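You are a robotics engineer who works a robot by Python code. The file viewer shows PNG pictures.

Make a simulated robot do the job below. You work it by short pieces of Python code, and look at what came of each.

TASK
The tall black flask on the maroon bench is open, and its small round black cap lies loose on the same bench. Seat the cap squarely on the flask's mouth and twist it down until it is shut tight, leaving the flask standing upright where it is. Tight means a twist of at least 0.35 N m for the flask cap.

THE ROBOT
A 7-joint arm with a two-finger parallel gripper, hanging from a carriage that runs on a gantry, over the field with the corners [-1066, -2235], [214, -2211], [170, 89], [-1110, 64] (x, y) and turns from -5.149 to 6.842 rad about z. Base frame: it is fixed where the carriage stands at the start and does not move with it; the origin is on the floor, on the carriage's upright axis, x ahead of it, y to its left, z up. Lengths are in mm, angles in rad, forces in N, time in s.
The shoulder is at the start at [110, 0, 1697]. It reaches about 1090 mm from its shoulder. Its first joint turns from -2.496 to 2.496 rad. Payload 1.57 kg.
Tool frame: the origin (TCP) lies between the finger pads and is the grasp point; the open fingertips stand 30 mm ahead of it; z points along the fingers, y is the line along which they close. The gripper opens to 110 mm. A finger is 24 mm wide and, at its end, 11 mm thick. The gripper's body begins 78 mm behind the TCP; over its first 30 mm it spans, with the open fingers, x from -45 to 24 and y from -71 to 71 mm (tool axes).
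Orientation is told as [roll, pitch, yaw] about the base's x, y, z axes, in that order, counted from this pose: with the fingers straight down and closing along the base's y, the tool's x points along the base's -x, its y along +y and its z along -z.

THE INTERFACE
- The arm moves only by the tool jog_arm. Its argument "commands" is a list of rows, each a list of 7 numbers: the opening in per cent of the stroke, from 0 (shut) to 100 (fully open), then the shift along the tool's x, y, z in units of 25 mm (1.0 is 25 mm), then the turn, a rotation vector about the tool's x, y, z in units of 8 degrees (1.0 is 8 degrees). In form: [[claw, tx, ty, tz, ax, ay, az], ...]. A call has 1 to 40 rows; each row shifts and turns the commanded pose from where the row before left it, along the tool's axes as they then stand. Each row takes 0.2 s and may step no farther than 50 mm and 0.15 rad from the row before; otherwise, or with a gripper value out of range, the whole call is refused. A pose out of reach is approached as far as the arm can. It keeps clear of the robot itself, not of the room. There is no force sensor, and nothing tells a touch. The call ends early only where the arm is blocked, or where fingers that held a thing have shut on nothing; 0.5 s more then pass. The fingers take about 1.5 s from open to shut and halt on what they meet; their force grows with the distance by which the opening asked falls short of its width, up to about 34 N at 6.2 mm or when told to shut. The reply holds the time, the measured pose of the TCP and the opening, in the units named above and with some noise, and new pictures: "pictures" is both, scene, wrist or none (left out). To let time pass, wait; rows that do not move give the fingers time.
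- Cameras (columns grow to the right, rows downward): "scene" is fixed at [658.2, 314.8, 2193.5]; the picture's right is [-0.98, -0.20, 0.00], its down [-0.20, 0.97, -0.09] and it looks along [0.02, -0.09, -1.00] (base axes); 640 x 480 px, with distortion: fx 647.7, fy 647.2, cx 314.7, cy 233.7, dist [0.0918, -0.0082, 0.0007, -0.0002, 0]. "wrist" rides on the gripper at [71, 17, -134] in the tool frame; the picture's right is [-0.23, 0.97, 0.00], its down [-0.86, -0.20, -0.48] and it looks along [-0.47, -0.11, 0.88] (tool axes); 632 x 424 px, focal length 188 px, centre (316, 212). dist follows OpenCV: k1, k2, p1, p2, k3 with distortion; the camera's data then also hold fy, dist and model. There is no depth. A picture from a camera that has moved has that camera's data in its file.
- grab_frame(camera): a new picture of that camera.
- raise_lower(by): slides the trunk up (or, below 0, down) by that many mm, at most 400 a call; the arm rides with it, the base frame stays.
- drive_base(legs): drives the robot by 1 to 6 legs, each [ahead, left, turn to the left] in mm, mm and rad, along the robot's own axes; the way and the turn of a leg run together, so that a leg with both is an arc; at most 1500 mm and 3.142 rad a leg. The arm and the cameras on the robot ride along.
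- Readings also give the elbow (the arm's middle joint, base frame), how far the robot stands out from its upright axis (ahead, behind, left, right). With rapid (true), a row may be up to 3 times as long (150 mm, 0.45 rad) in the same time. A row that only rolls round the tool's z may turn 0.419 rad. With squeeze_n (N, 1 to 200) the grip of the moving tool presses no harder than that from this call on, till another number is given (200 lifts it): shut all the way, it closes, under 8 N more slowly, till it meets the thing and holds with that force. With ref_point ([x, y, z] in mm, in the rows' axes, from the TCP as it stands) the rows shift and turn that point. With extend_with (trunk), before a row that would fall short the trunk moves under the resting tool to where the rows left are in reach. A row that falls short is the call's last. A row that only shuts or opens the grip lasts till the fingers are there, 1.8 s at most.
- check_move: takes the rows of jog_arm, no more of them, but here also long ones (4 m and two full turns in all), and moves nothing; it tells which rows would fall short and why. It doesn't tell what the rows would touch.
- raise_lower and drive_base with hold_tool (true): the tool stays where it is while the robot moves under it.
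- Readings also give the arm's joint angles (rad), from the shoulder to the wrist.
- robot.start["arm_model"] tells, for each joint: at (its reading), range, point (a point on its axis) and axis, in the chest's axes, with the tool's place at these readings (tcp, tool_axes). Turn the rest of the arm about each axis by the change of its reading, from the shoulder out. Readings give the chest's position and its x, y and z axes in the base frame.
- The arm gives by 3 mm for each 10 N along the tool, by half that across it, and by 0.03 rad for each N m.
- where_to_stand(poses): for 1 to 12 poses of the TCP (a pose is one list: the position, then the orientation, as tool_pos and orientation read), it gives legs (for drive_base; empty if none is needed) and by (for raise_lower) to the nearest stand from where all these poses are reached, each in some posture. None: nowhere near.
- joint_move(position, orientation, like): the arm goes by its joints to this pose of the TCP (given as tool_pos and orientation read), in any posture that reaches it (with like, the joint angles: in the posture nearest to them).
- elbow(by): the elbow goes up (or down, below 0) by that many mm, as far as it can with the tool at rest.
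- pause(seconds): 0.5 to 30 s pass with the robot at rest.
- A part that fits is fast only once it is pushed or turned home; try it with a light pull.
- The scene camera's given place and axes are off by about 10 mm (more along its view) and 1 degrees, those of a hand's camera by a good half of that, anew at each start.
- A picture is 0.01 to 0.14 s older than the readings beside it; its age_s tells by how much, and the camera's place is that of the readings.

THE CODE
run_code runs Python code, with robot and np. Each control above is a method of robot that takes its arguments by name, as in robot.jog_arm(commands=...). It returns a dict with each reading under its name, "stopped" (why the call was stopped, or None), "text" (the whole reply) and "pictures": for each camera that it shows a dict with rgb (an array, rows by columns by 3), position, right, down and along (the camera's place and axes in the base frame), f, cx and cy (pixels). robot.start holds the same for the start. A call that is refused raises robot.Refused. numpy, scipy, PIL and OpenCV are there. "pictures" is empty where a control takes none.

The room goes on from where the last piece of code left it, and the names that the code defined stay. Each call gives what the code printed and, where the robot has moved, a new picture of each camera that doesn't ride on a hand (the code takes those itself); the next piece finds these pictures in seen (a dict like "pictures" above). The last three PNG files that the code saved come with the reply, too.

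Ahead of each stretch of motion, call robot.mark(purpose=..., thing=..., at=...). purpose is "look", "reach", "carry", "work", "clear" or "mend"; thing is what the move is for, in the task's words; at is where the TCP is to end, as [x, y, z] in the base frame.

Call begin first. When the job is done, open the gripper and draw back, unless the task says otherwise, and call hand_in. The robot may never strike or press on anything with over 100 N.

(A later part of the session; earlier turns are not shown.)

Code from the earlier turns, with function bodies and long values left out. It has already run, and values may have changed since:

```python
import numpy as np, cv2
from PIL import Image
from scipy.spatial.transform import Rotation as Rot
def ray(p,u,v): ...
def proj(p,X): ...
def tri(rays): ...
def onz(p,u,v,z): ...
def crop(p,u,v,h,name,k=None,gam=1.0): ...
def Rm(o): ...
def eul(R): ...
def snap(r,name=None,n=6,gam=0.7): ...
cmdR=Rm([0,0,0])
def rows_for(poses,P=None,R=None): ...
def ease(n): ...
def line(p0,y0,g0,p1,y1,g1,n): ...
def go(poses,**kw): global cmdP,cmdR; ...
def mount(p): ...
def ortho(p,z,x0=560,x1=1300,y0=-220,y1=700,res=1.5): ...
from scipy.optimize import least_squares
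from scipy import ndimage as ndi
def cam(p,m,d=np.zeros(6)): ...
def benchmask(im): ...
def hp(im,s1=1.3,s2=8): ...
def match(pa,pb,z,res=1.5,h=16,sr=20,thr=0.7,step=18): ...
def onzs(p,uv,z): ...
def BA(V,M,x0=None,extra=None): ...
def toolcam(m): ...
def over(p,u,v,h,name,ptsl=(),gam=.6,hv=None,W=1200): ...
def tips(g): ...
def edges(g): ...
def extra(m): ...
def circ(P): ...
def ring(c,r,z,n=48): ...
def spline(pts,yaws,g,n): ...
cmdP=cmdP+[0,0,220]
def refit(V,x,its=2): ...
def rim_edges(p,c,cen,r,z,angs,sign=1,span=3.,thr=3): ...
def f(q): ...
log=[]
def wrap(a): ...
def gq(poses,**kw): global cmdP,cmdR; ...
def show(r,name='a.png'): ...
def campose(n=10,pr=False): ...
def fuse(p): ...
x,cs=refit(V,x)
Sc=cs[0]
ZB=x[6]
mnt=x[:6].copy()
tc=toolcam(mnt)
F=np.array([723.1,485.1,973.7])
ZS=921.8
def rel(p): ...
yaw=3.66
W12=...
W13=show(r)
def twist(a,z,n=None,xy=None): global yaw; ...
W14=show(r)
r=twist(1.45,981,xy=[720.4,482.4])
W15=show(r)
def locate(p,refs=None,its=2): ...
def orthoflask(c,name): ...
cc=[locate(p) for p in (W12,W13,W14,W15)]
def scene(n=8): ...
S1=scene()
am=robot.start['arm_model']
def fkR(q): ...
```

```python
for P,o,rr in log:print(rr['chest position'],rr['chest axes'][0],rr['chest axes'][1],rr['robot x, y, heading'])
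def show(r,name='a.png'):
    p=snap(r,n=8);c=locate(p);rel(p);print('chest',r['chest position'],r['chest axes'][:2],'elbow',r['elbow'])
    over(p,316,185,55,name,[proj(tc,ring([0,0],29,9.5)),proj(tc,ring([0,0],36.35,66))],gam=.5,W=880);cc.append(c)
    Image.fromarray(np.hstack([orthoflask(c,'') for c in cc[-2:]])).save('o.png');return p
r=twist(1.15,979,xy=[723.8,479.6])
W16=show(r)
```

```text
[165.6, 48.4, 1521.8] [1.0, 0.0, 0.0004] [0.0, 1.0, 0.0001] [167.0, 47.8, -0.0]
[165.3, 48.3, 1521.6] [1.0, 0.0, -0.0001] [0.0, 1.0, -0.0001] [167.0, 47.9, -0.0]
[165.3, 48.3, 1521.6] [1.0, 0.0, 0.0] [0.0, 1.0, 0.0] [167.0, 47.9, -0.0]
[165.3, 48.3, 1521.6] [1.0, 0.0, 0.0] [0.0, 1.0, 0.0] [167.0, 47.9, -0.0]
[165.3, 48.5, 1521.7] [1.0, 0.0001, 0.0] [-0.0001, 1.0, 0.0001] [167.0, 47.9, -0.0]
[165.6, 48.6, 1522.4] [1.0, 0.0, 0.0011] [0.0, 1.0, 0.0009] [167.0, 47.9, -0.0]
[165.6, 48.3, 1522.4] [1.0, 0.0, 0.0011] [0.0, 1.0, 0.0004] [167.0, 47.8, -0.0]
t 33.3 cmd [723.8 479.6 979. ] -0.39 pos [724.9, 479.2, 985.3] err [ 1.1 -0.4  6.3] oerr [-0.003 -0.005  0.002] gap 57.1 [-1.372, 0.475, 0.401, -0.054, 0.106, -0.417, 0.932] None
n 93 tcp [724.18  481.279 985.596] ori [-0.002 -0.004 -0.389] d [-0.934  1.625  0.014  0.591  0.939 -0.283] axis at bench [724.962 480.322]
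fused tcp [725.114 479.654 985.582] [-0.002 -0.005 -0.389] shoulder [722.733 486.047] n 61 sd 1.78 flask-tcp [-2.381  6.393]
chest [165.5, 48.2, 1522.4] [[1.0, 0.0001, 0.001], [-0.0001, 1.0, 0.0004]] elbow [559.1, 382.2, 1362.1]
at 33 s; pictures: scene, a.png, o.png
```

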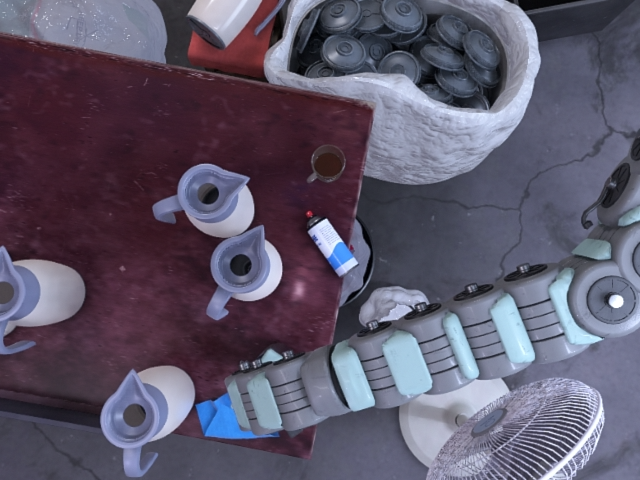

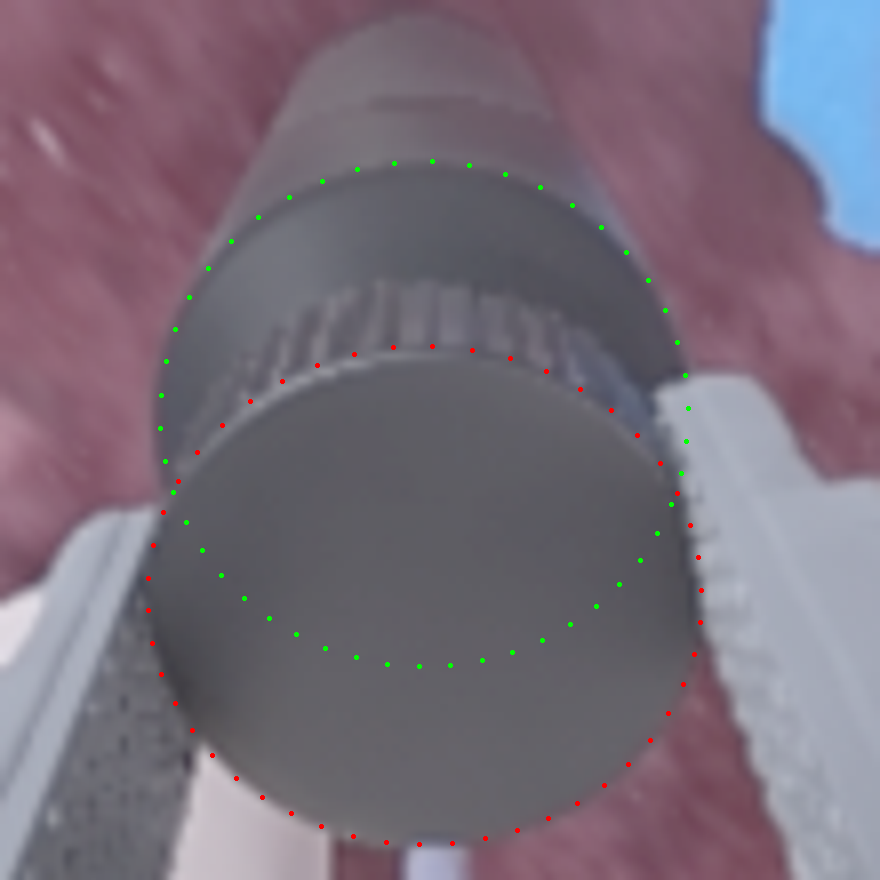

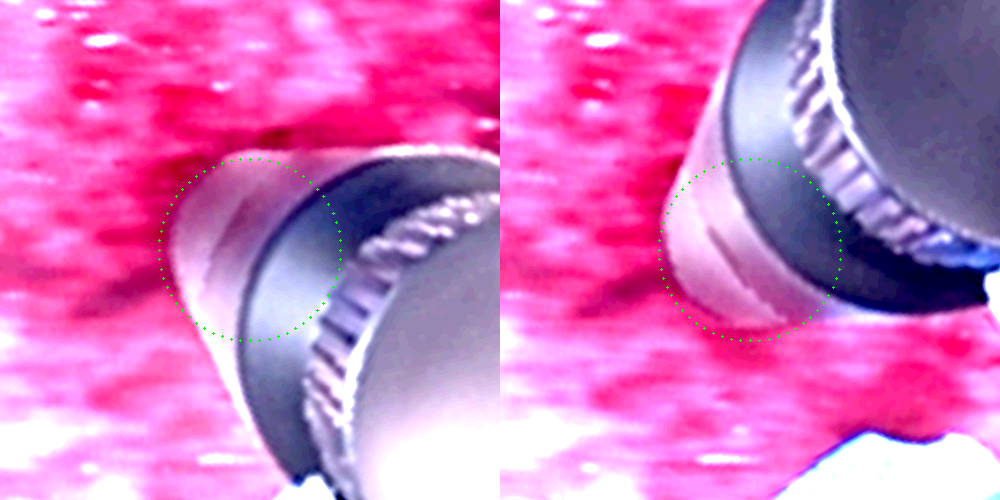

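```python
def rel(p):
    ee=rim_edges(p,tc,[0,0],36.3,65,.23+np.arange(-1.2,1.0,.03),sign=1,span=2,thr=.8)
    P=onzs(tc,ee,65);print('fused',fuse(p)['tcp'],wrap(fuse(p)['ori']-eul(cmdR)).round(4),'ring',circ(P),'mean r',np.median(np.linalg.norm(P[:,:2],axis=1)).round(2))
for p in (W12,W13,W14,W15,W16):rel(p)
r=twist(.85,976.5,xy=[723.0,479.0])
W17=show(r)
```

```text
fused [723.234 484.348 991.574] [ 0.001 -0.003 -2.231] ring (array([1.83 , 0.752]), np.float64(35.86187366455649), np.float64(0.11828308308048437)) mean r 37.6
fused [723.241 485.11  987.618] [ 0.003 -0.004 -2.231] ring (array([ 0.373, -0.055]), np.float64(36.438445085423304), np.float64(0.1244623753797147)) mean r 36.7
fused [726.405 487.126 987.267] [-0.002  0.001  2.606] ring (array([0.413, 0.117]), np.float64(36.285791676906335), np.float64(0.1218087939188668)) mean r 36.7
fused [724.753 483.655 986.123] [-0.009 -0.008  1.148] ring (array([0.771, 0.157]), np.float64(35.918751749929406), np.float64(0.1381240112263725)) mean r 36.6
fused [725.114 479.654 985.582] [-0.002 -0.005  0.001] ring (array([-0.466, -0.314]), np.float64(36.99436688566349), np.float64(0.12212098094352446)) mean r 36.6
t 35.1 cmd [723.  479.  976.5] -1.24 pos [724.5, 480.0, 985.1] err [1.5 1.  8.6] oerr [ 0.    -0.002  0.003] gap 57.1 [-1.372, 0.476, 0.401, -0.058, 0.106, -0.415, 1.78] None
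n 251 tcp [722.713 482.35  985.389] ori [-0.001 -0.002 -1.24 ] d [-1.732  2.139  0.541 -0.598  0.755 -2.643] axis at bench [722.685 481.728]
fused [724.444 480.211 984.847] [ 0.    -0.002  0.003] ring (array([ 0.239, -0.043]), np.float64(36.189261892650556), np.float64(0.1797631886281008)) mean r 36.4
chest [165.5, 48.5, 1522.4] [[1.0, 0.0001, 0.001], [-0.0001, 1.0, 0.0007]] elbow [558.9, 381.7, 1361.0]
at 35 s; pictures: scene, a.png, o.png
```

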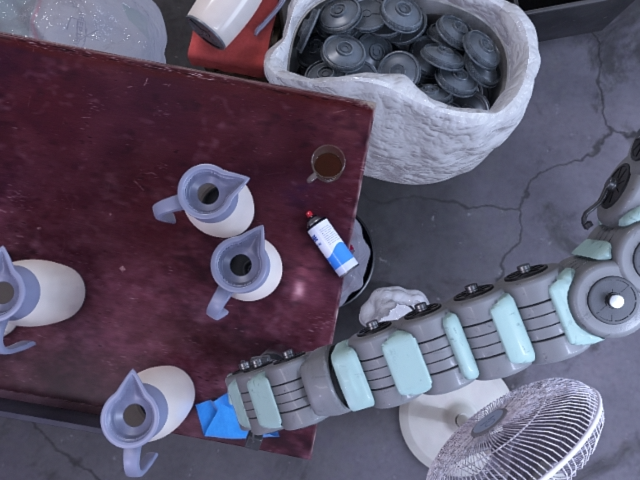

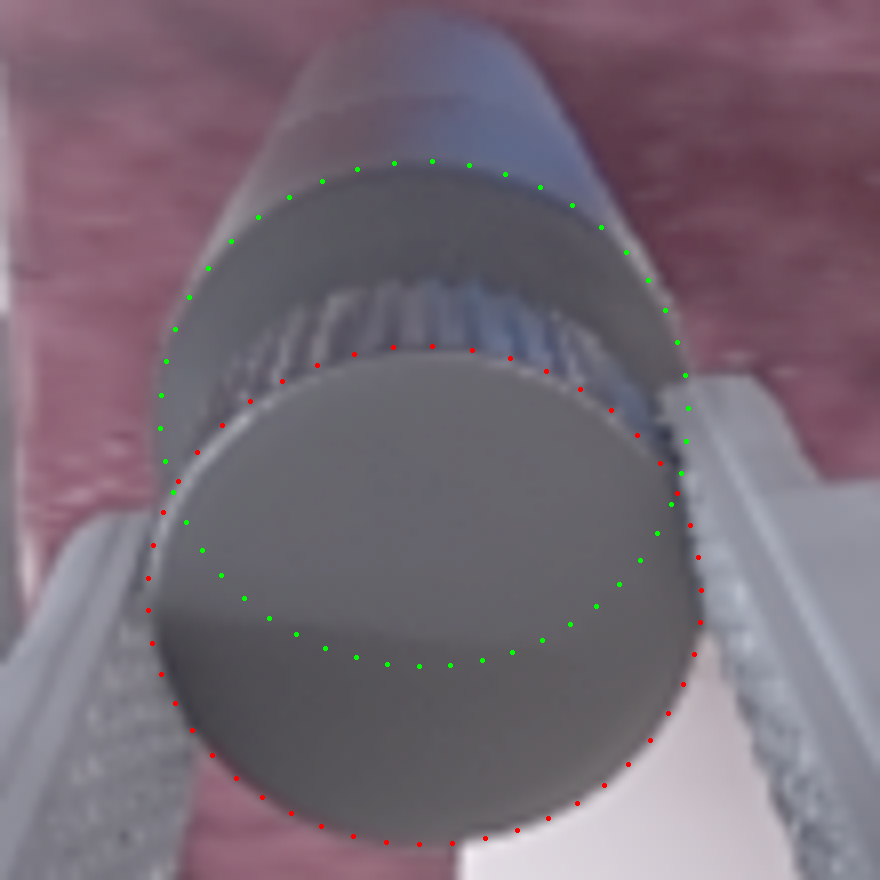

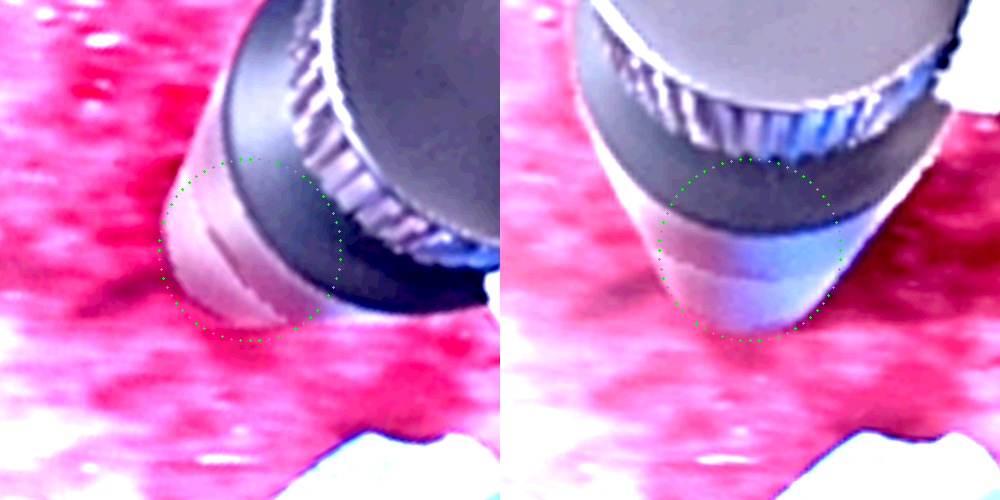

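```python
r=twist(.58,975.5)
W18=show(r)
if wrap(fuse(W18)['ori']-eul(cmdR))[2]<.008:
    r=twist(.56,975)
    W19=show(r)
```

```text
t 36.2 cmd [723.  479.  975.5] -1.82 pos [726.4, 481.5, 985.0] err [3.4 2.5 9.5] oerr [0.006 0.002 0.008] gap 57.1 [-1.368, 0.475, 0.4, -0.056, 0.108, -0.414, 2.354] None
n 402 tcp [724.521 482.861 985.066] ori [ 0.003  0.002 -1.814] d [-0.931  1.223  0.607  1.471  1.849 -1.208] axis at bench [725.374 483.288]
fused [725.453 481.637 984.459] [0.005 0.001 0.007] ring (array([-0.382, -0.161]), np.float64(36.683860424988595), np.float64(0.12161748463136199)) mean r 36.4
chest [165.7, 48.5, 1522.4] [[1.0, 0.0, 0.0012], [0.0, 1.0, 0.0008]] elbow [560.4, 376.3, 1360.0]
t 37.4 cmd [723. 479. 975.] -2.38 pos [726.7, 481.7, 985.0] err [ 3.7  2.7 10. ] oerr [0.005 0.002 0.01 ] gap 57.1 [-1.365, 0.473, 0.396, -0.054, 0.108, -0.417, 2.916] None
n 256 tcp [724.929 482.95  984.942] ori [ 0.004  0.002 -2.371] d [-0.996  0.167  0.894 -1.375  0.365 -0.28 ] axis at bench [726.07  482.504]
fused [725.925 482.784 984.048] [0.003 0.003 0.01 ] ring (array([-1.234, -0.358]), np.float64(37.461218151803344), np.float64(0.15216662951212814)) mean r 36.4
chest [165.7, 48.5, 1522.5] [[1.0, 0.0, 0.0013], [0.0, 1.0, 0.0008]] elbow [560.7, 381.3, 1356.7]
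at 37 s; pictures: scene, a.png, o.png
```

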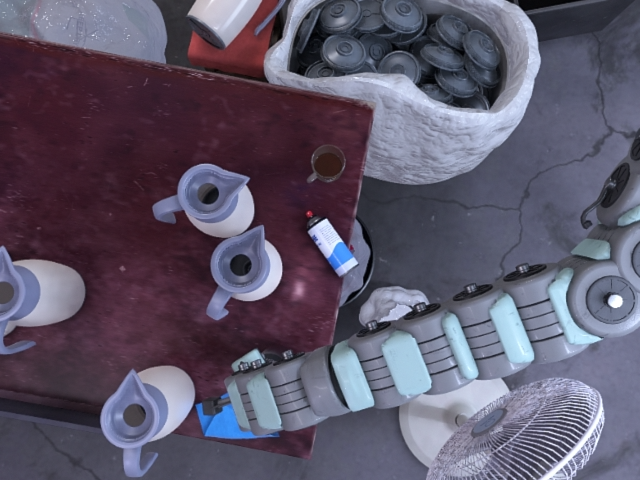

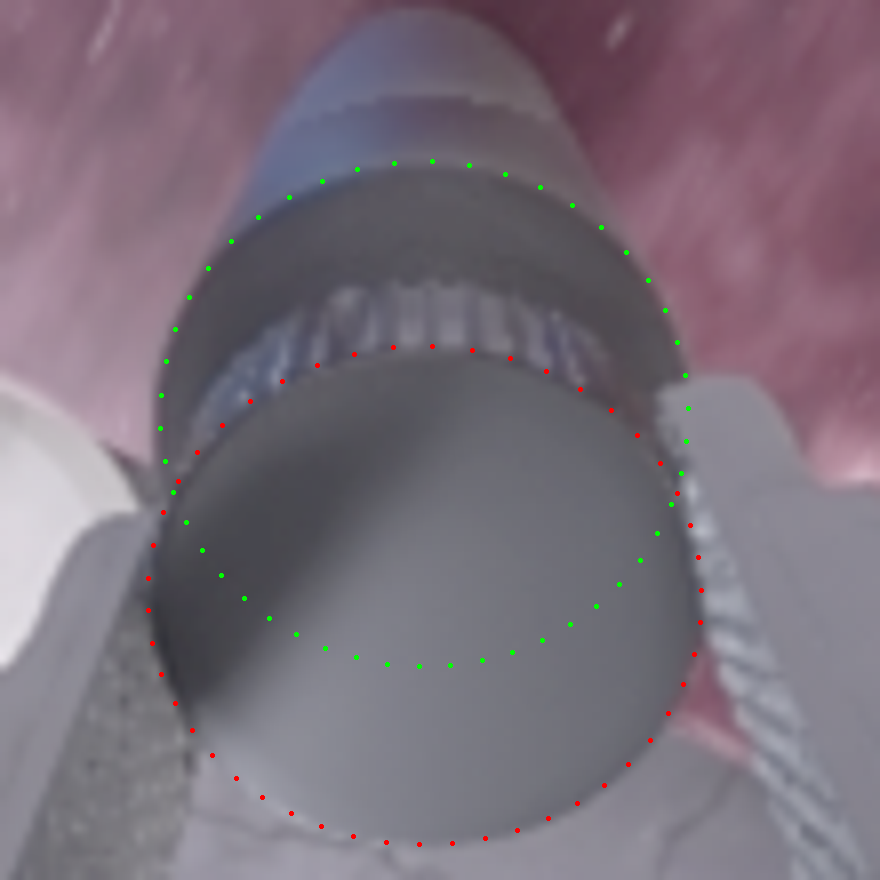

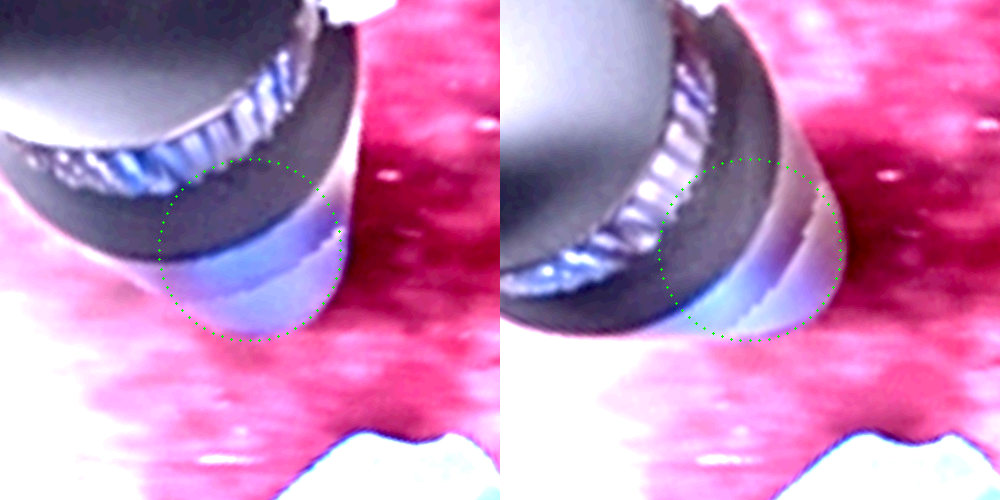

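```python
robot.mark(purpose='work',thing='small round black cap',at=[727,482,985])
P1=np.array([726.7,481.8,984.5])
ps=[((cmdP+P1)/2,Rm([0,0,yaw+.004]),0),(P1,Rm([0,0,yaw+.008]),0),(P1,Rm([0,0,yaw+.008]),66)]
y0=yaw+.008
ps+=[(P1,Rm([0,0,y0+2.0*s]),66) for s in ease(7)];yaw=y0+2.0
r=gq(ps)
W20=show(r)
for p in (W17,W20):
    ec=rim_edges(p,tc,[0,0],29,9.5,np.r_[np.arange(-.7,.9,.05)],sign=-1,span=2.5,thr=1);print(np.median(np.linalg.norm(onzs(tc,ec,9.5)[:,:2],axis=1)))
```

```text
t 40.2 cmd [726.7 481.8 984.5] -0.372 pos [725.3, 482.0, 986.4] err [-1.4  0.2  1.9] oerr [0.004 0.001 0.   ] gap 73.0 [-1.356, 0.372, 0.391, 0.084, 0.318, -0.524, 0.998] None
n 101 tcp [724.575 482.976 986.109] ori [ 0.004  0.002 -0.371] d [-0.31   1.125  0.196  0.448  0.937  1.141] axis at bench [724.294 484.179]
fused [724.885 481.851 985.912] [ 0.004  0.001 -0.   ] ring (array([-1.445,  0.249]), np.float64(36.78132205858008), np.float64(0.09828514959429335)) mean r 35.5
chest [166.7, 48.1, 1523.1] [[1.0, 0.0, 0.0], [0.0, 1.0, 0.0]] elbow [552.5, 355.1, 1305.2]
28.60000000000005
28.000000000000032
at 40 s; pictures: scene, a.png, o.png
```

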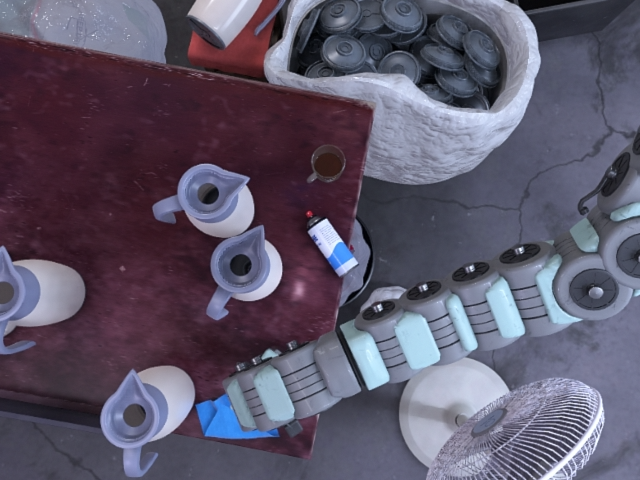

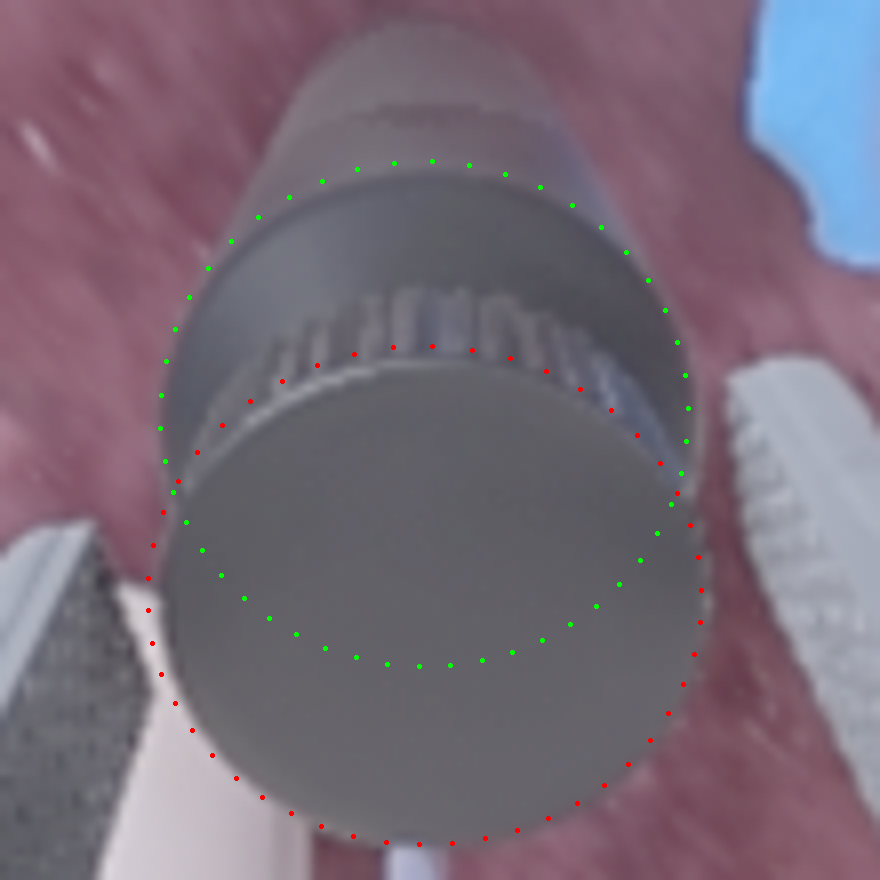

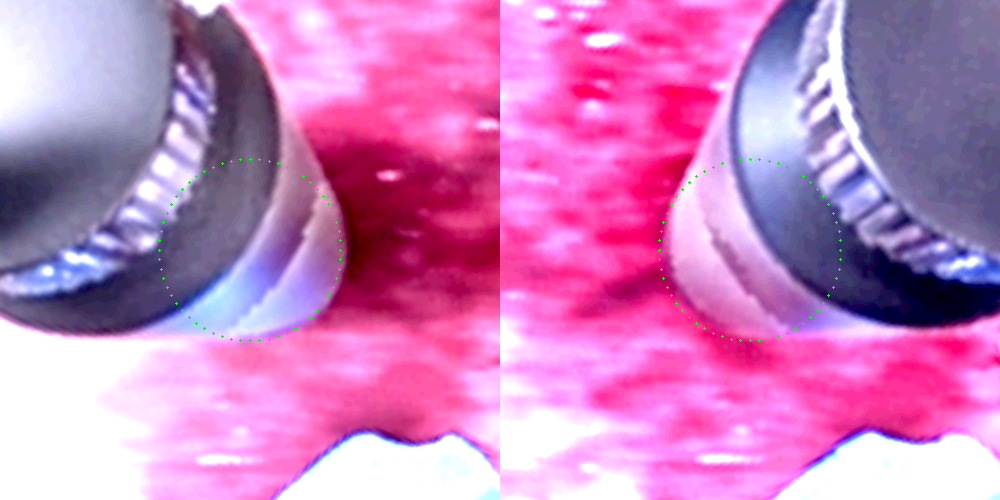

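```python
P1=np.array([727.8,482.1,981.6]);Ry=Rm([0,0,yaw]);P2=P1+[-3.8,-3.6,-14]
ps=[(P1,Ry,66),(P1,Ry,0),(P1,Ry,0)]+[(P1+(P2-P1)*s,Ry,0) for s in ease(4)]
r=gq(ps)
W21=show(r)
```

```text
t 42.4 cmd [724.  478.5 967.6] -0.372 pos [728.4, 482.2, 984.0] err [ 4.4  3.7 16.4] oerr [ 0.002  0.003 -0.002] gap 56.2 [-1.346, 0.374, 0.384, 0.08, 0.312, -0.518, 0.998] None
n 92 tcp [726.376 483.435 983.26 ] ori [ 0.001  0.006 -0.375] d [-1.329  1.44  -0.367  0.271  1.788 -1.802] axis at bench [724.96  484.241]
fused [727.705 481.995 983.627] [ 0.001  0.004 -0.001] ring (array([-2.199, -0.355]), np.float64(37.36257400940872), np.float64(0.14765113898424254)) mean r 35.5
chest [166.1, 50.3, 1524.3] [[1.0, 0.0001, 0.0016], [-0.0001, 1.0, 0.0015]] elbow [553.0, 354.9, 1307.2]
at 42 s; pictures: scene, a.png, o.png
```

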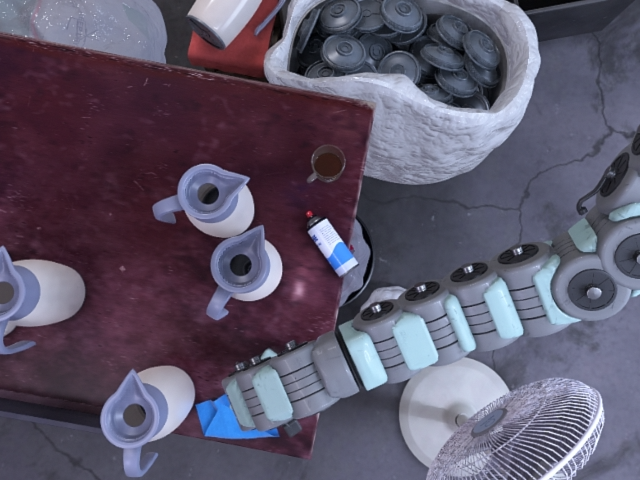

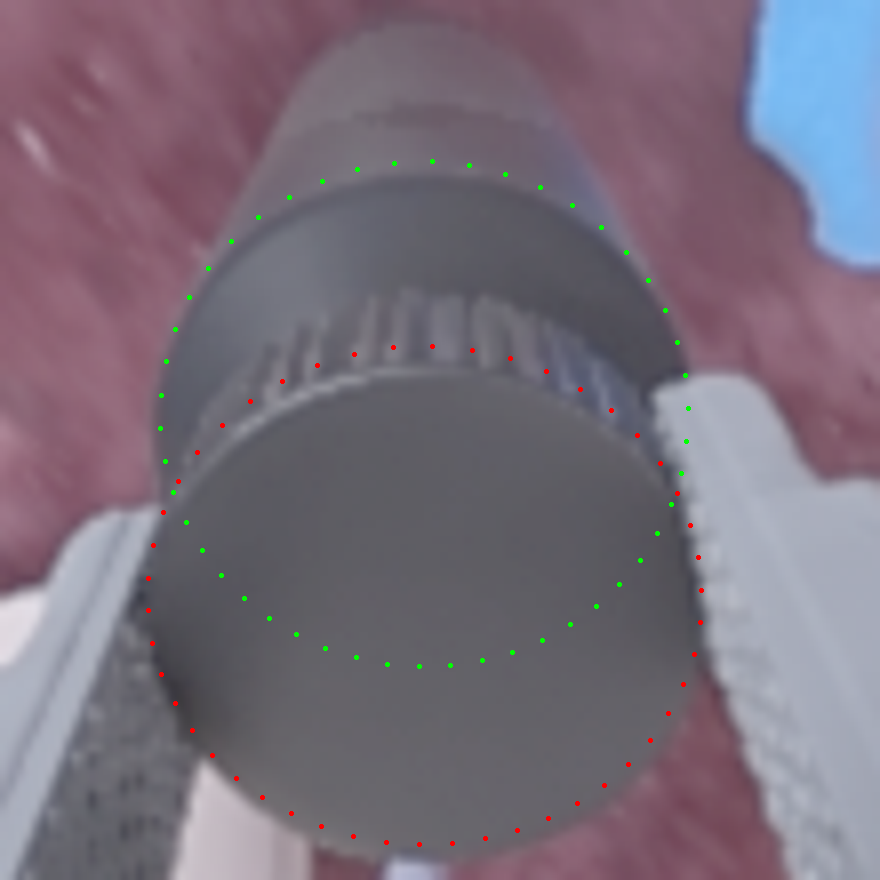

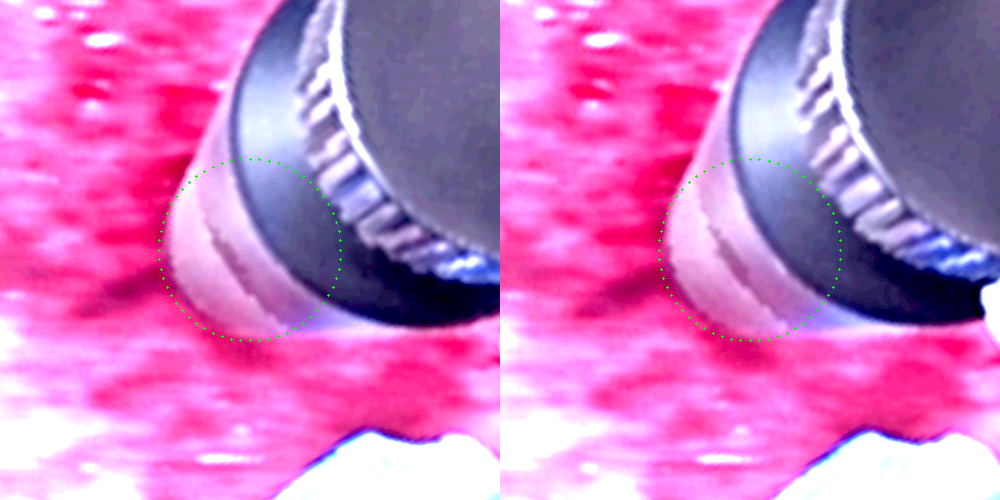

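```python
r=twist(.3,cmdP[2],n=4)
W22=show(r)
```

```text
t 43.7 cmd [724.  478.5 967.6] -0.672 pos [729.9, 483.7, 983.7] err [ 5.9  5.2 16.1] oerr [0.006 0.    0.01 ] gap 56.2 [-1.381, 0.412, 0.4, 0.023, 0.243, -0.476, 1.236] None
n 47 tcp [728.216 484.167 983.042] ori [ 0.005  0.003 -0.661] d [-1.234  0.778  0.338  1.897  2.437  1.19 ] axis at bench [728.492 485.72 ]
fused [729.449 483.388 982.704] [ 0.005 -0.001  0.01 ] ring (array([-2.212, -0.51 ]), np.float64(37.3882569122737), np.float64(0.12885934607120683)) mean r 35.5
chest [166.5, 50.3, 1523.9] [[1.0, -0.0001, 0.0021], [0.0001, 1.0, 0.0015]] elbow [554.1, 369.2, 1327.1]
at 44 s; pictures: scene, a.png, o.png
```

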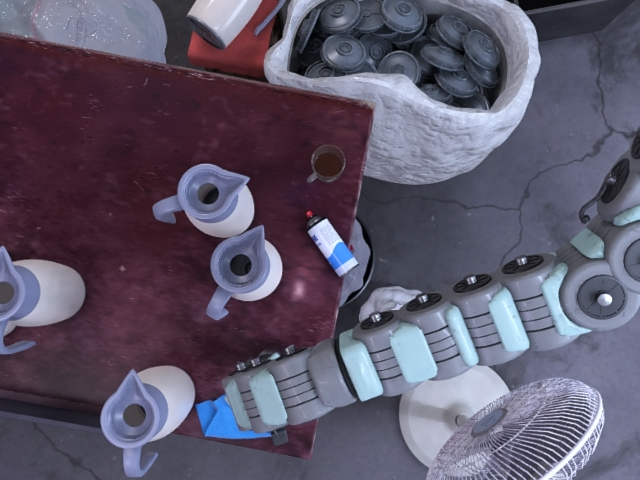

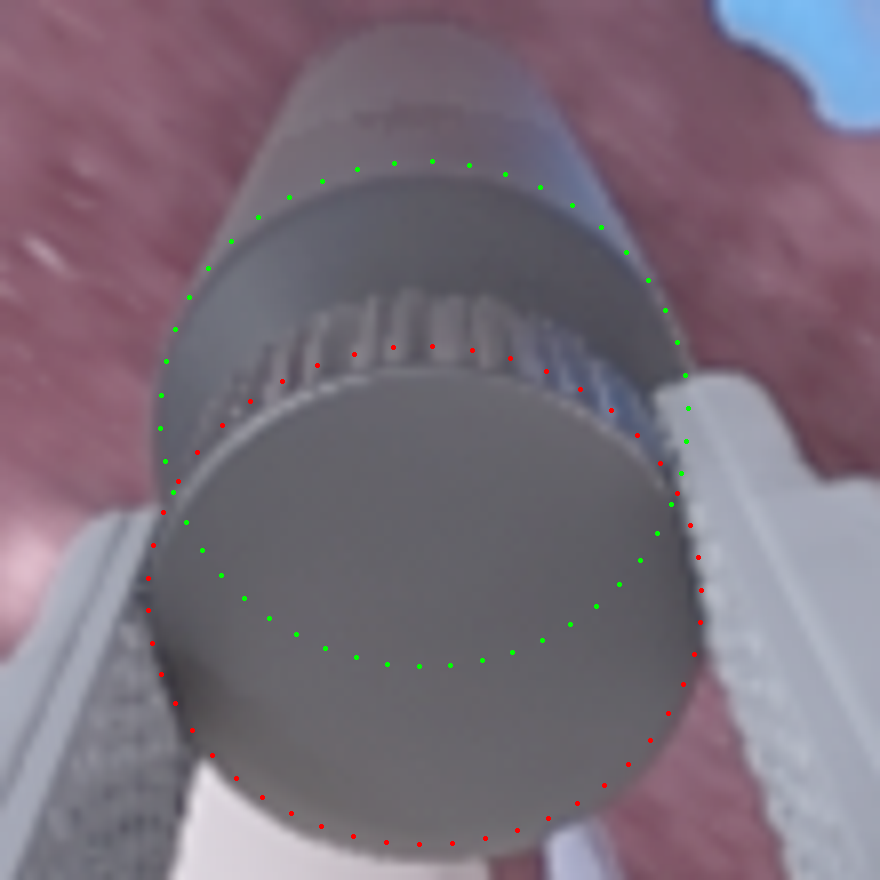

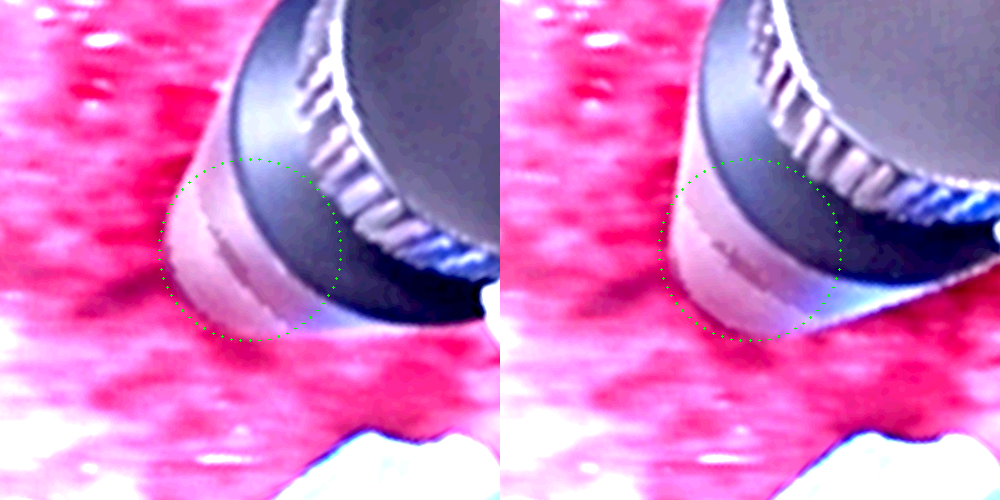

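```python
r=twist(.3,cmdP[2],n=4,xy=[723.5,478.2])
W23=show(r)
```

```text
t 45.0 cmd [723.5 478.2 967.6] -0.972 pos [728.6, 481.5, 983.2] err [ 5.1  3.3 15.6] oerr [0.007 0.001 0.012] gap 56.2 [-1.379, 0.443, 0.401, -0.017, 0.182, -0.443, 1.51] None
n 127 tcp [727.158 483.827 982.95 ] ori [ 0.007  0.002 -0.961] d [-1.335  1.698  0.44   1.578 -0.456 -0.907] axis at bench [728.37 485.48]
fused [728.493 482.13  982.51 ] [0.005 0.001 0.011] ring (array([-1.876, -0.361]), np.float64(36.89945625537645), np.float64(0.11936523838520134)) mean r 35.3
chest [166.6, 50.4, 1523.9] [[1.0, 0.0, 0.0023], [0.0, 1.0, 0.0015]] elbow [555.4, 374.9, 1343.6]
at 45 s; pictures: scene, a.png, o.png
```

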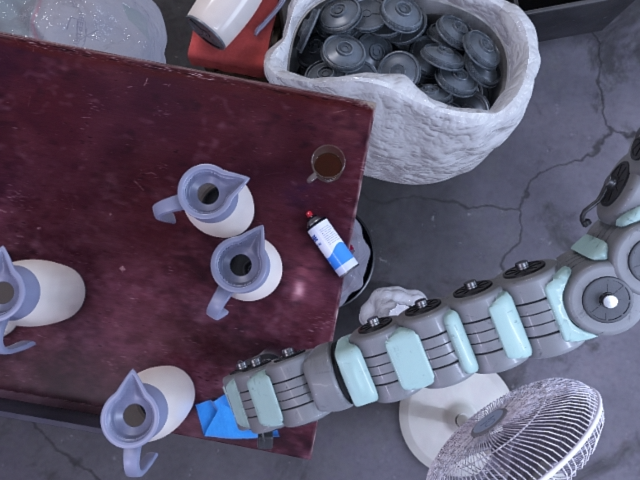

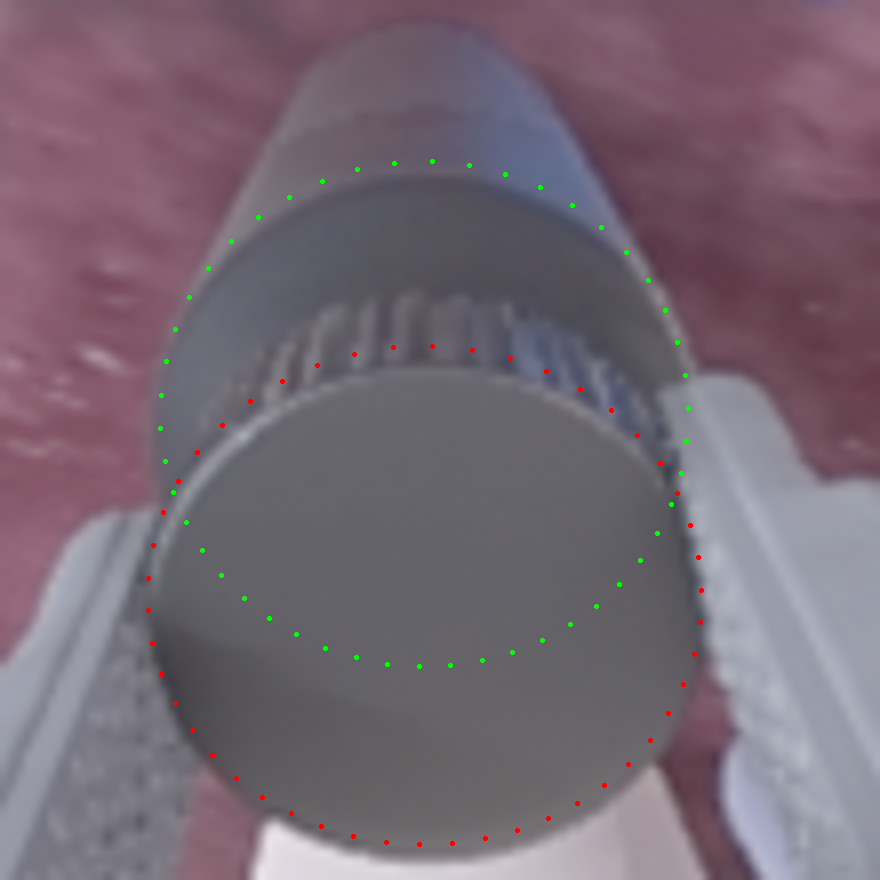

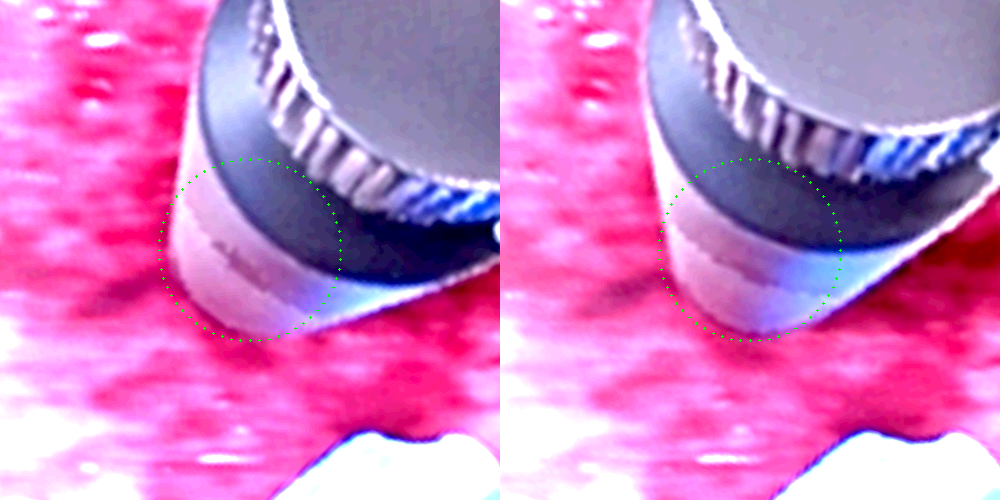

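```python
def rd(r):
    cp=campose(1);o=eul(cmdR)
    print('t',r['time_s'],'pos err',np.array(r['tool_pos'])-cmdP,cp[:3]-cmdP,'yaw lag',wrap(r['orientation'][2]-o[2]).round(4),wrap(cp[5]/1e3-o[2]).round(4),wrap(eul(fkR(r['joint angles']))[2]-o[2]).round(4),r['joint angles'],r['chest axes'][:2])
rd(r)
pp=[W23]
for i in range(2):
    r=robot.pause(seconds=.5);rd(r);pp.append(snap(r,n=8))
def rot_between(a,b):
    ga,gb=[cv2.cvtColor(p['rgb'],cv2.COLOR_RGB2GRAY) for p in (a,b)]
    m=np.zeros_like(ga);m[5:200,5:-5]=255;m[120:,250:400]=0
    p0=cv2.goodFeaturesToTrack(ga,300,.01,6,mask=m);p1,st,_=cv2.calcOpticalFlowPyrLK(ga,gb,p0,None,winSize=(17,17))
    p0=p0[st[:,0]==1,0];p1=p1[st[:,0]==1,0]
    def dirs(uv):
        d=((uv[:,:1]-316)*tc['right']+(uv[:,1:]-212)*tc['down'])/188.4+tc['along'];return d/np.linalg.norm(d,axis=1)[:,None]
    d0,d1=dirs(p0),dirs(p1)
    return least_squares(lambda v:(Rot.from_rotvec(v).apply(d1)-d0).ravel()*1e3,np.zeros(3),loss='soft_l1',f_scale=.3).x*1e3
print(rot_between(pp[0],pp[1]),rot_between(pp[0],pp[2]))
for P,o,rr in log:print(o[2].round(3),'read-cmd',wrap(np.array(rr['orientation'])-o),'fk-cmd',wrap(eul(fkR(rr['joint angles']))-o))
```

```text
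t 45.0 pos err [ 5.1  3.3 15.6] [ 4.937  4.839 13.821] yaw lag 0.012 0.0108 0.0111 [-1.379, 0.443, 0.401, -0.017, 0.182, -0.443, 1.51] [[1.0, 0.0, 0.0023], [0.0, 1.0, 0.0015]]
t 45.5 pos err [ 5.   3.2 15.6] [ 4.836  4.761 13.82 ] yaw lag 0.008 0.008 0.0081 [-1.379, 0.443, 0.401, -0.017, 0.182, -0.443, 1.513] [[1.0, 0.0, 0.0023], [0.0, 1.0, 0.0015]]
t 46.0 pos err [ 5.   3.2 15.6] [ 3.928  5.121 14.018] yaw lag 0.006 0.0059 0.0061 [-1.379, 0.443, 0.401, -0.017, 0.182, -0.443, 1.515] [[1.0, 0.0, 0.0023], [0.0, 1.0, 0.0015]]
[0.021 0.12  3.499] [0.068 0.016 5.296]
-2.583 read-cmd [ 0.    -0.001  0.003] fk-cmd [ 0.001 -0.005  0.001]
-2.623 read-cmd [ 0.003 -0.002  0.001] fk-cmd [ 0.002 -0.003 -0.001]
-2.623 read-cmd [ 0.003 -0.002  0.001] fk-cmd [ 0.001 -0.005  0.002]
-2.623 read-cmd [ 0.003 -0.002  0.001] fk-cmd [0.001 0.    0.001]
-2.623 read-cmd [ 0.005 -0.002  0.001] fk-cmd [ 0.003 -0.001  0.003]
2.21 read-cmd [-0.001  0.001  0.006] fk-cmd [-0.003  0.003  0.005]
0.76 read-cmd [-0.009 -0.007 -0.002] fk-cmd [-0.008 -0.006  0.   ]
-0.39 read-cmd [-0.003 -0.005  0.002] fk-cmd [ 0.001 -0.005  0.   ]
-1.24 read-cmd [ 0.    -0.002  0.003] fk-cmd [-0.003 -0.003  0.001]
-1.82 read-cmd [0.006 0.002 0.008] fk-cmd [0.005 0.002 0.005]
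-2.38 read-cmd [0.005 0.002 0.01 ] fk-cmd [ 0.005 -0.003  0.009]
-0.372 read-cmd [0.004 0.001 0.   ] fk-cmd [0.002 0.002 0.002]
-0.372 read-cmd [ 0.002  0.003 -0.002] fk-cmd [ 0.006  0.003 -0.   ]
-0.672 read-cmd [0.006 0.    0.01 ] fk-cmd [0.002 0.002 0.011]
-0.972 read-cmd [0.007 0.001 0.012] fk-cmd [0.008 0.004 0.011]
at 46 s; pictures: scene
```

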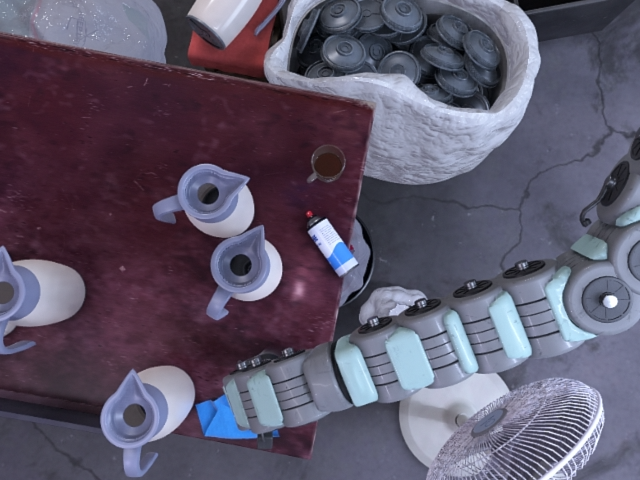

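```python
def edge_prof(p,c,cen,r,z,angs,span=1.6):
    im=p['rgb'].astype(np.float32);out=[];rs=np.arange(r-span,r+span+.01,.02)
    for a in angs:
        uv=proj(c,np.c_[cen[0]+rs*np.cos(a),cen[1]+rs*np.sin(a),np.full(len(rs),z)])
        v=np.stack([ndi.map_coordinates(im[130:260,260:380,k],(uv[:,::-1]-[130,260]).T,order=3) for k in range(3)])
        d=np.linalg.norm(ndi.gaussian_filter1d(v,12,order=1,axis=1),axis=0)*50;i=d.argmax()
        if 10<i<len(rs)-10 and d[i]>4:out.append(uv[i])
    return np.array(out)
def capfit(p,g):
    q=np.array(g,float)
    for it in range(3):
        ee=edge_prof(p,tc,q[:2],28.9,q[2],np.r_[np.arange(-.8,1.1,.03),np.arange(2.3,4.2,.03)])
        s=least_squares(lambda q:np.linalg.norm(onzs(tc,ee,q[2])[:,:2]-q[:2],axis=1)-28.9,q,loss='soft_l1',f_scale=.15);q=s.x
    es=edge_prof(p,tc,q[:2],36.35,q[2]+55,np.arange(-.9,1.2,.03))
    s2=least_squares(lambda z:np.linalg.norm(onzs(tc,es,z[0])[:,:2]-q[:2],axis=1)-36.35,[q[2]+55],loss='soft_l1',f_scale=.15)
    return q,s2.x[0]
def relpose(a,b):
    ca=cam(fuse(a),mnt);d=np.zeros(6);qb=fuse(b)
    for it in range(2):
        mm=match(ca,cam(qb,mnt,d),ZB,sr=4,thr=.85,step=8,h=12)
        Xs=onzs(ca,mm[:,:2],ZB)
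        s=least_squares(lambda d:np.r_[(onzs(cam(qb,mnt,d),mm[:,2:],ZB)-Xs)[:,:2].ravel()/.3,d[:3]/2,d[3:]/.003],d,loss='soft_l1',x_scale=[1,1,1,.002,.002,.002]);d=s.x
    return len(mm),(qb['tcp']+d[:3]-fuse(a)['tcp']).round(2)
seq=[(0,W13),(1.45,W14),(2.9,W15),(4.05,W16),(4.9,W17),(5.48,W18),(6.04,W19),(6.04,W20),(6.04,W21),(6.34,W22),(6.64,W23),(6.64,pp[2])]
for i,(a,p) in enumerate(seq):
    q,zs=capfit(p,[0,0,9.5] if i<7 else [-1,0,8.5]);print(a,q.round(2),'shoulder-cap',round(zs-q[2],2),'tcp z',fuse(p)['tcp'][2].round(1),'cap top',(fuse(p)['tcp'][2]-q[2]).round(1))
for n,a,b in [('13-19',W13,W19),('16-20',W16,W20),('16-21',W16,W21),('16-17',W16,W17),('17-18',W17,W18),('18-19',W18,W19),('21-22',W21,W22),('22-23',W22,W23),('17-23',W17,W23),('23-p',W23,pp[2])]:print(n,relpose(a,b))
```

```text
0 [0.03 0.12 8.5 ] shoulder-cap 59.03 tcp z 987.6 cap top 979.1
1.45 [0.41 0.33 8.05] shoulder-cap 56.17 tcp z 987.3 cap top 979.2
2.9 [0.39 0.13 8.11] shoulder-cap 56.22 tcp z 986.1 cap top 978.0
4.05 [-1.11  0.17 10.03] shoulder-cap 61.46 tcp z 985.6 cap top 975.6
4.9 [-0.3   0.04  9.26] shoulder-cap 57.83 tcp z 984.8 cap top 975.6
5.48 [-0.11  0.4   8.79] shoulder-cap 55.61 tcp z 984.5 cap top 975.7
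6.04 [0.71 0.27 7.49] shoulder-cap 52.16 tcp z 984.0 cap top 976.6
6.04 [-2.08  0.78 10.89] shoulder-cap 59.25 tcp z 985.9 cap top 975.0
6.04 [-1.78  0.34  7.86] shoulder-cap 59.39 tcp z 983.6 cap top 975.8
6.34 [-0.97  0.41  6.81] shoulder-cap 55.93 tcp z 982.7 cap top 975.9
6.64 [-0.99  0.16  6.92] shoulder-cap 55.57 tcp z 982.5 cap top 975.6
6.64 [-1.13  0.2   7.12] shoulder-cap 56.09 tcp z 982.6 cap top 975.5
13-19 (207, array([ 2.88, -1.75, -2.93]))
16-20 (227, array([0.28, 1.75, 0.74]))
16-21 (241, array([ 1.84,  2.05, -2.39]))
16-17 (67, array([-1.17, -1.31, -0.66]))
17-18 (479, array([ 1.41,  0.11, -0.56]))
18-19 (333, array([-0.21, -0.71, -0.21]))
21-22 (134, array([ 1.58,  1.33, -0.14]))
22-23 (99, array([-0.27, -0.27, -0.07]))
17-23 (249, array([ 4.47,  1.68, -2.02]))
23-p (267, array([-0.15, -0.37, -0.13]))
at 46 s; pictures: none, as the robot has not moved
```

```python
P2=np.array([722.2,476.8,963.3]);y0=yaw
ps=[(cmdP+(P2-cmdP)*min(1,s*3),Rm([0,0,y0-.55*s]),0) for s in np.arange(1,7)/6];yaw=y0-.55
r=gq(ps);rd(r)
W24=show(r);print(relpose(pp[2],W24),capfit(W24,[-1,0,7]))
```

```text
t 46.8 cmd [722.2 476.8 963.3] -1.522 pos [726.0, 482.0, 983.1] err [ 3.8  5.2 19.8] oerr [0.007 0.003 0.462] gap 56.2 [-1.393, 0.456, 0.412, -0.033, 0.161, -0.431, 1.597] stopped in row 3: the arm was blocked; the commanded pose is now the measured one
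t 46.8 pos err [ 3.8  5.2 19.8] [ 2.521  3.978 18.148] yaw lag 0.462 0.4632 0.4614 [-1.393, 0.456, 0.412, -0.033, 0.161, -0.431, 1.597] [[1.0, 0.0001, 0.0005], [-0.0001, 1.0, 0.0006]]
n 161 tcp [723.388 482.811 982.962] ori [ 0.007  0.004 -1.061] d [-1.933  1.559  0.489  0.317  0.039 -1.399] axis at bench [724.53  484.826]
fused [725.321 481.251 982.473] [0.007 0.004 0.463] ring (array([-1.938, -0.347]), np.float64(36.93585995441903), np.float64(0.12971495513710296)) mean r 35.25
chest [166.7, 48.7, 1523.0] [[1.0, 0.0001, 0.0005], [-0.0001, 1.0, 0.0006]] elbow [553.8, 376.2, 1351.1]
(260, array([-3.67, -1.01, -0.12])) (array([-1.263,  0.121,  7.063]), np.float64(63.98682636605964))
at 47 s; pictures: scene, a.png, o.png
```

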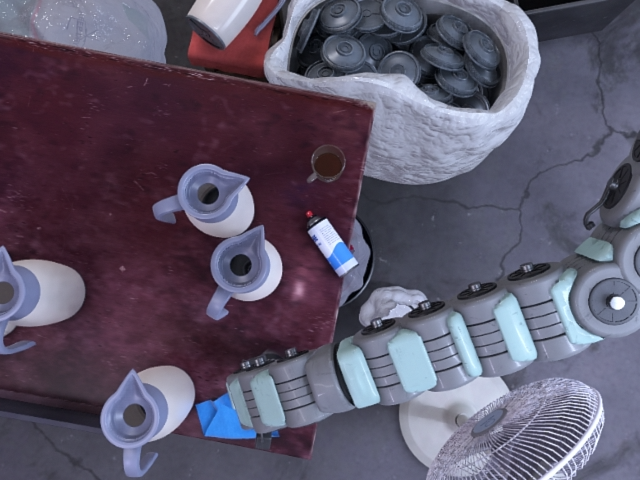

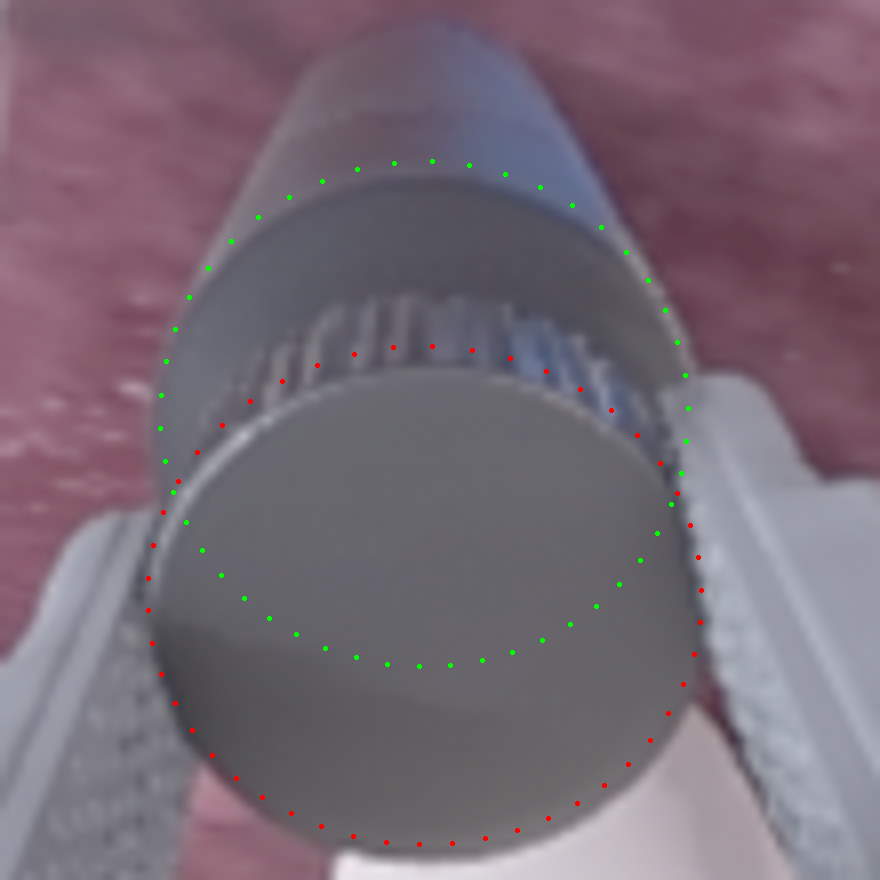

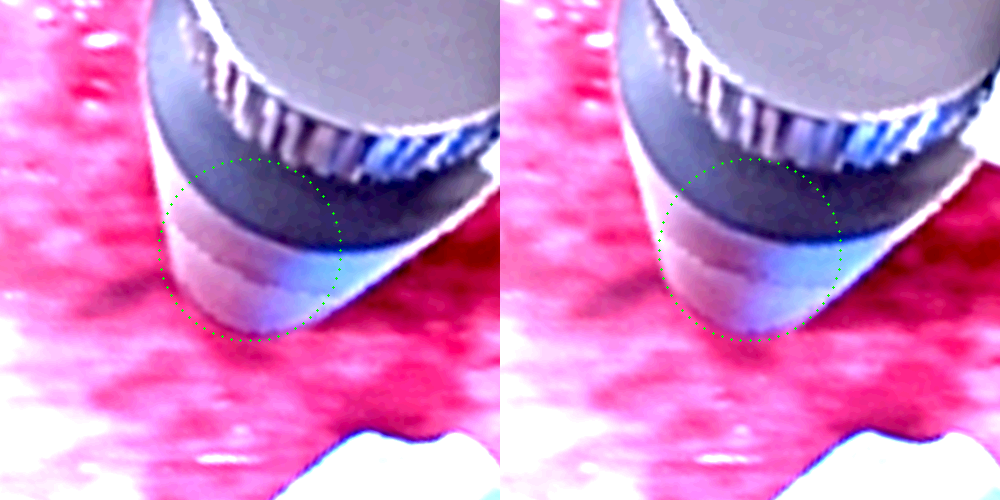

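```python
cmdP=np.array([725.0,481.3,982.5]);yaw=-1.060;cmdR=Rm([.007,.003,yaw])
P2=np.array([722.8,477.8,967.0]);P1=cmdP.copy()
ps=[(P1+(P2-P1)*s,Rm([.007*(1-s),.003*(1-s),yaw]),0) for s in ease(4)]
r=gq(ps);rd(r);W25=snap(r,n=8)
tilt=np.hypot(r['chest axes'][0][2],r['chest axes'][1][2]);print(tilt,r['chest position'])
```

```text
t 48.2 cmd [722.8 477.8 967. ] -1.06 pos [724.6, 479.7, 983.2] err [ 1.8  1.9 16.2] oerr [0.003 0.007 0.003] gap 56.2 [-1.388, 0.457, 0.41, -0.035, 0.157, -0.431, 1.593] stopped in row 4: the arm was blocked; the commanded pose is now the measured one
t 48.2 pos err [ 1.8  1.9 16.2] [ 0.936  3.47  15.065] yaw lag 0.003 0.0019 0.0022 [-1.388, 0.457, 0.41, -0.035, 0.157, -0.431, 1.593] [[1.0, -0.0002, 0.0005], [0.0002, 1.0, 0.0006]]
0.0007810249675906654 [166.7, 48.7, 1523.1]
at 48 s; pictures: scene
```

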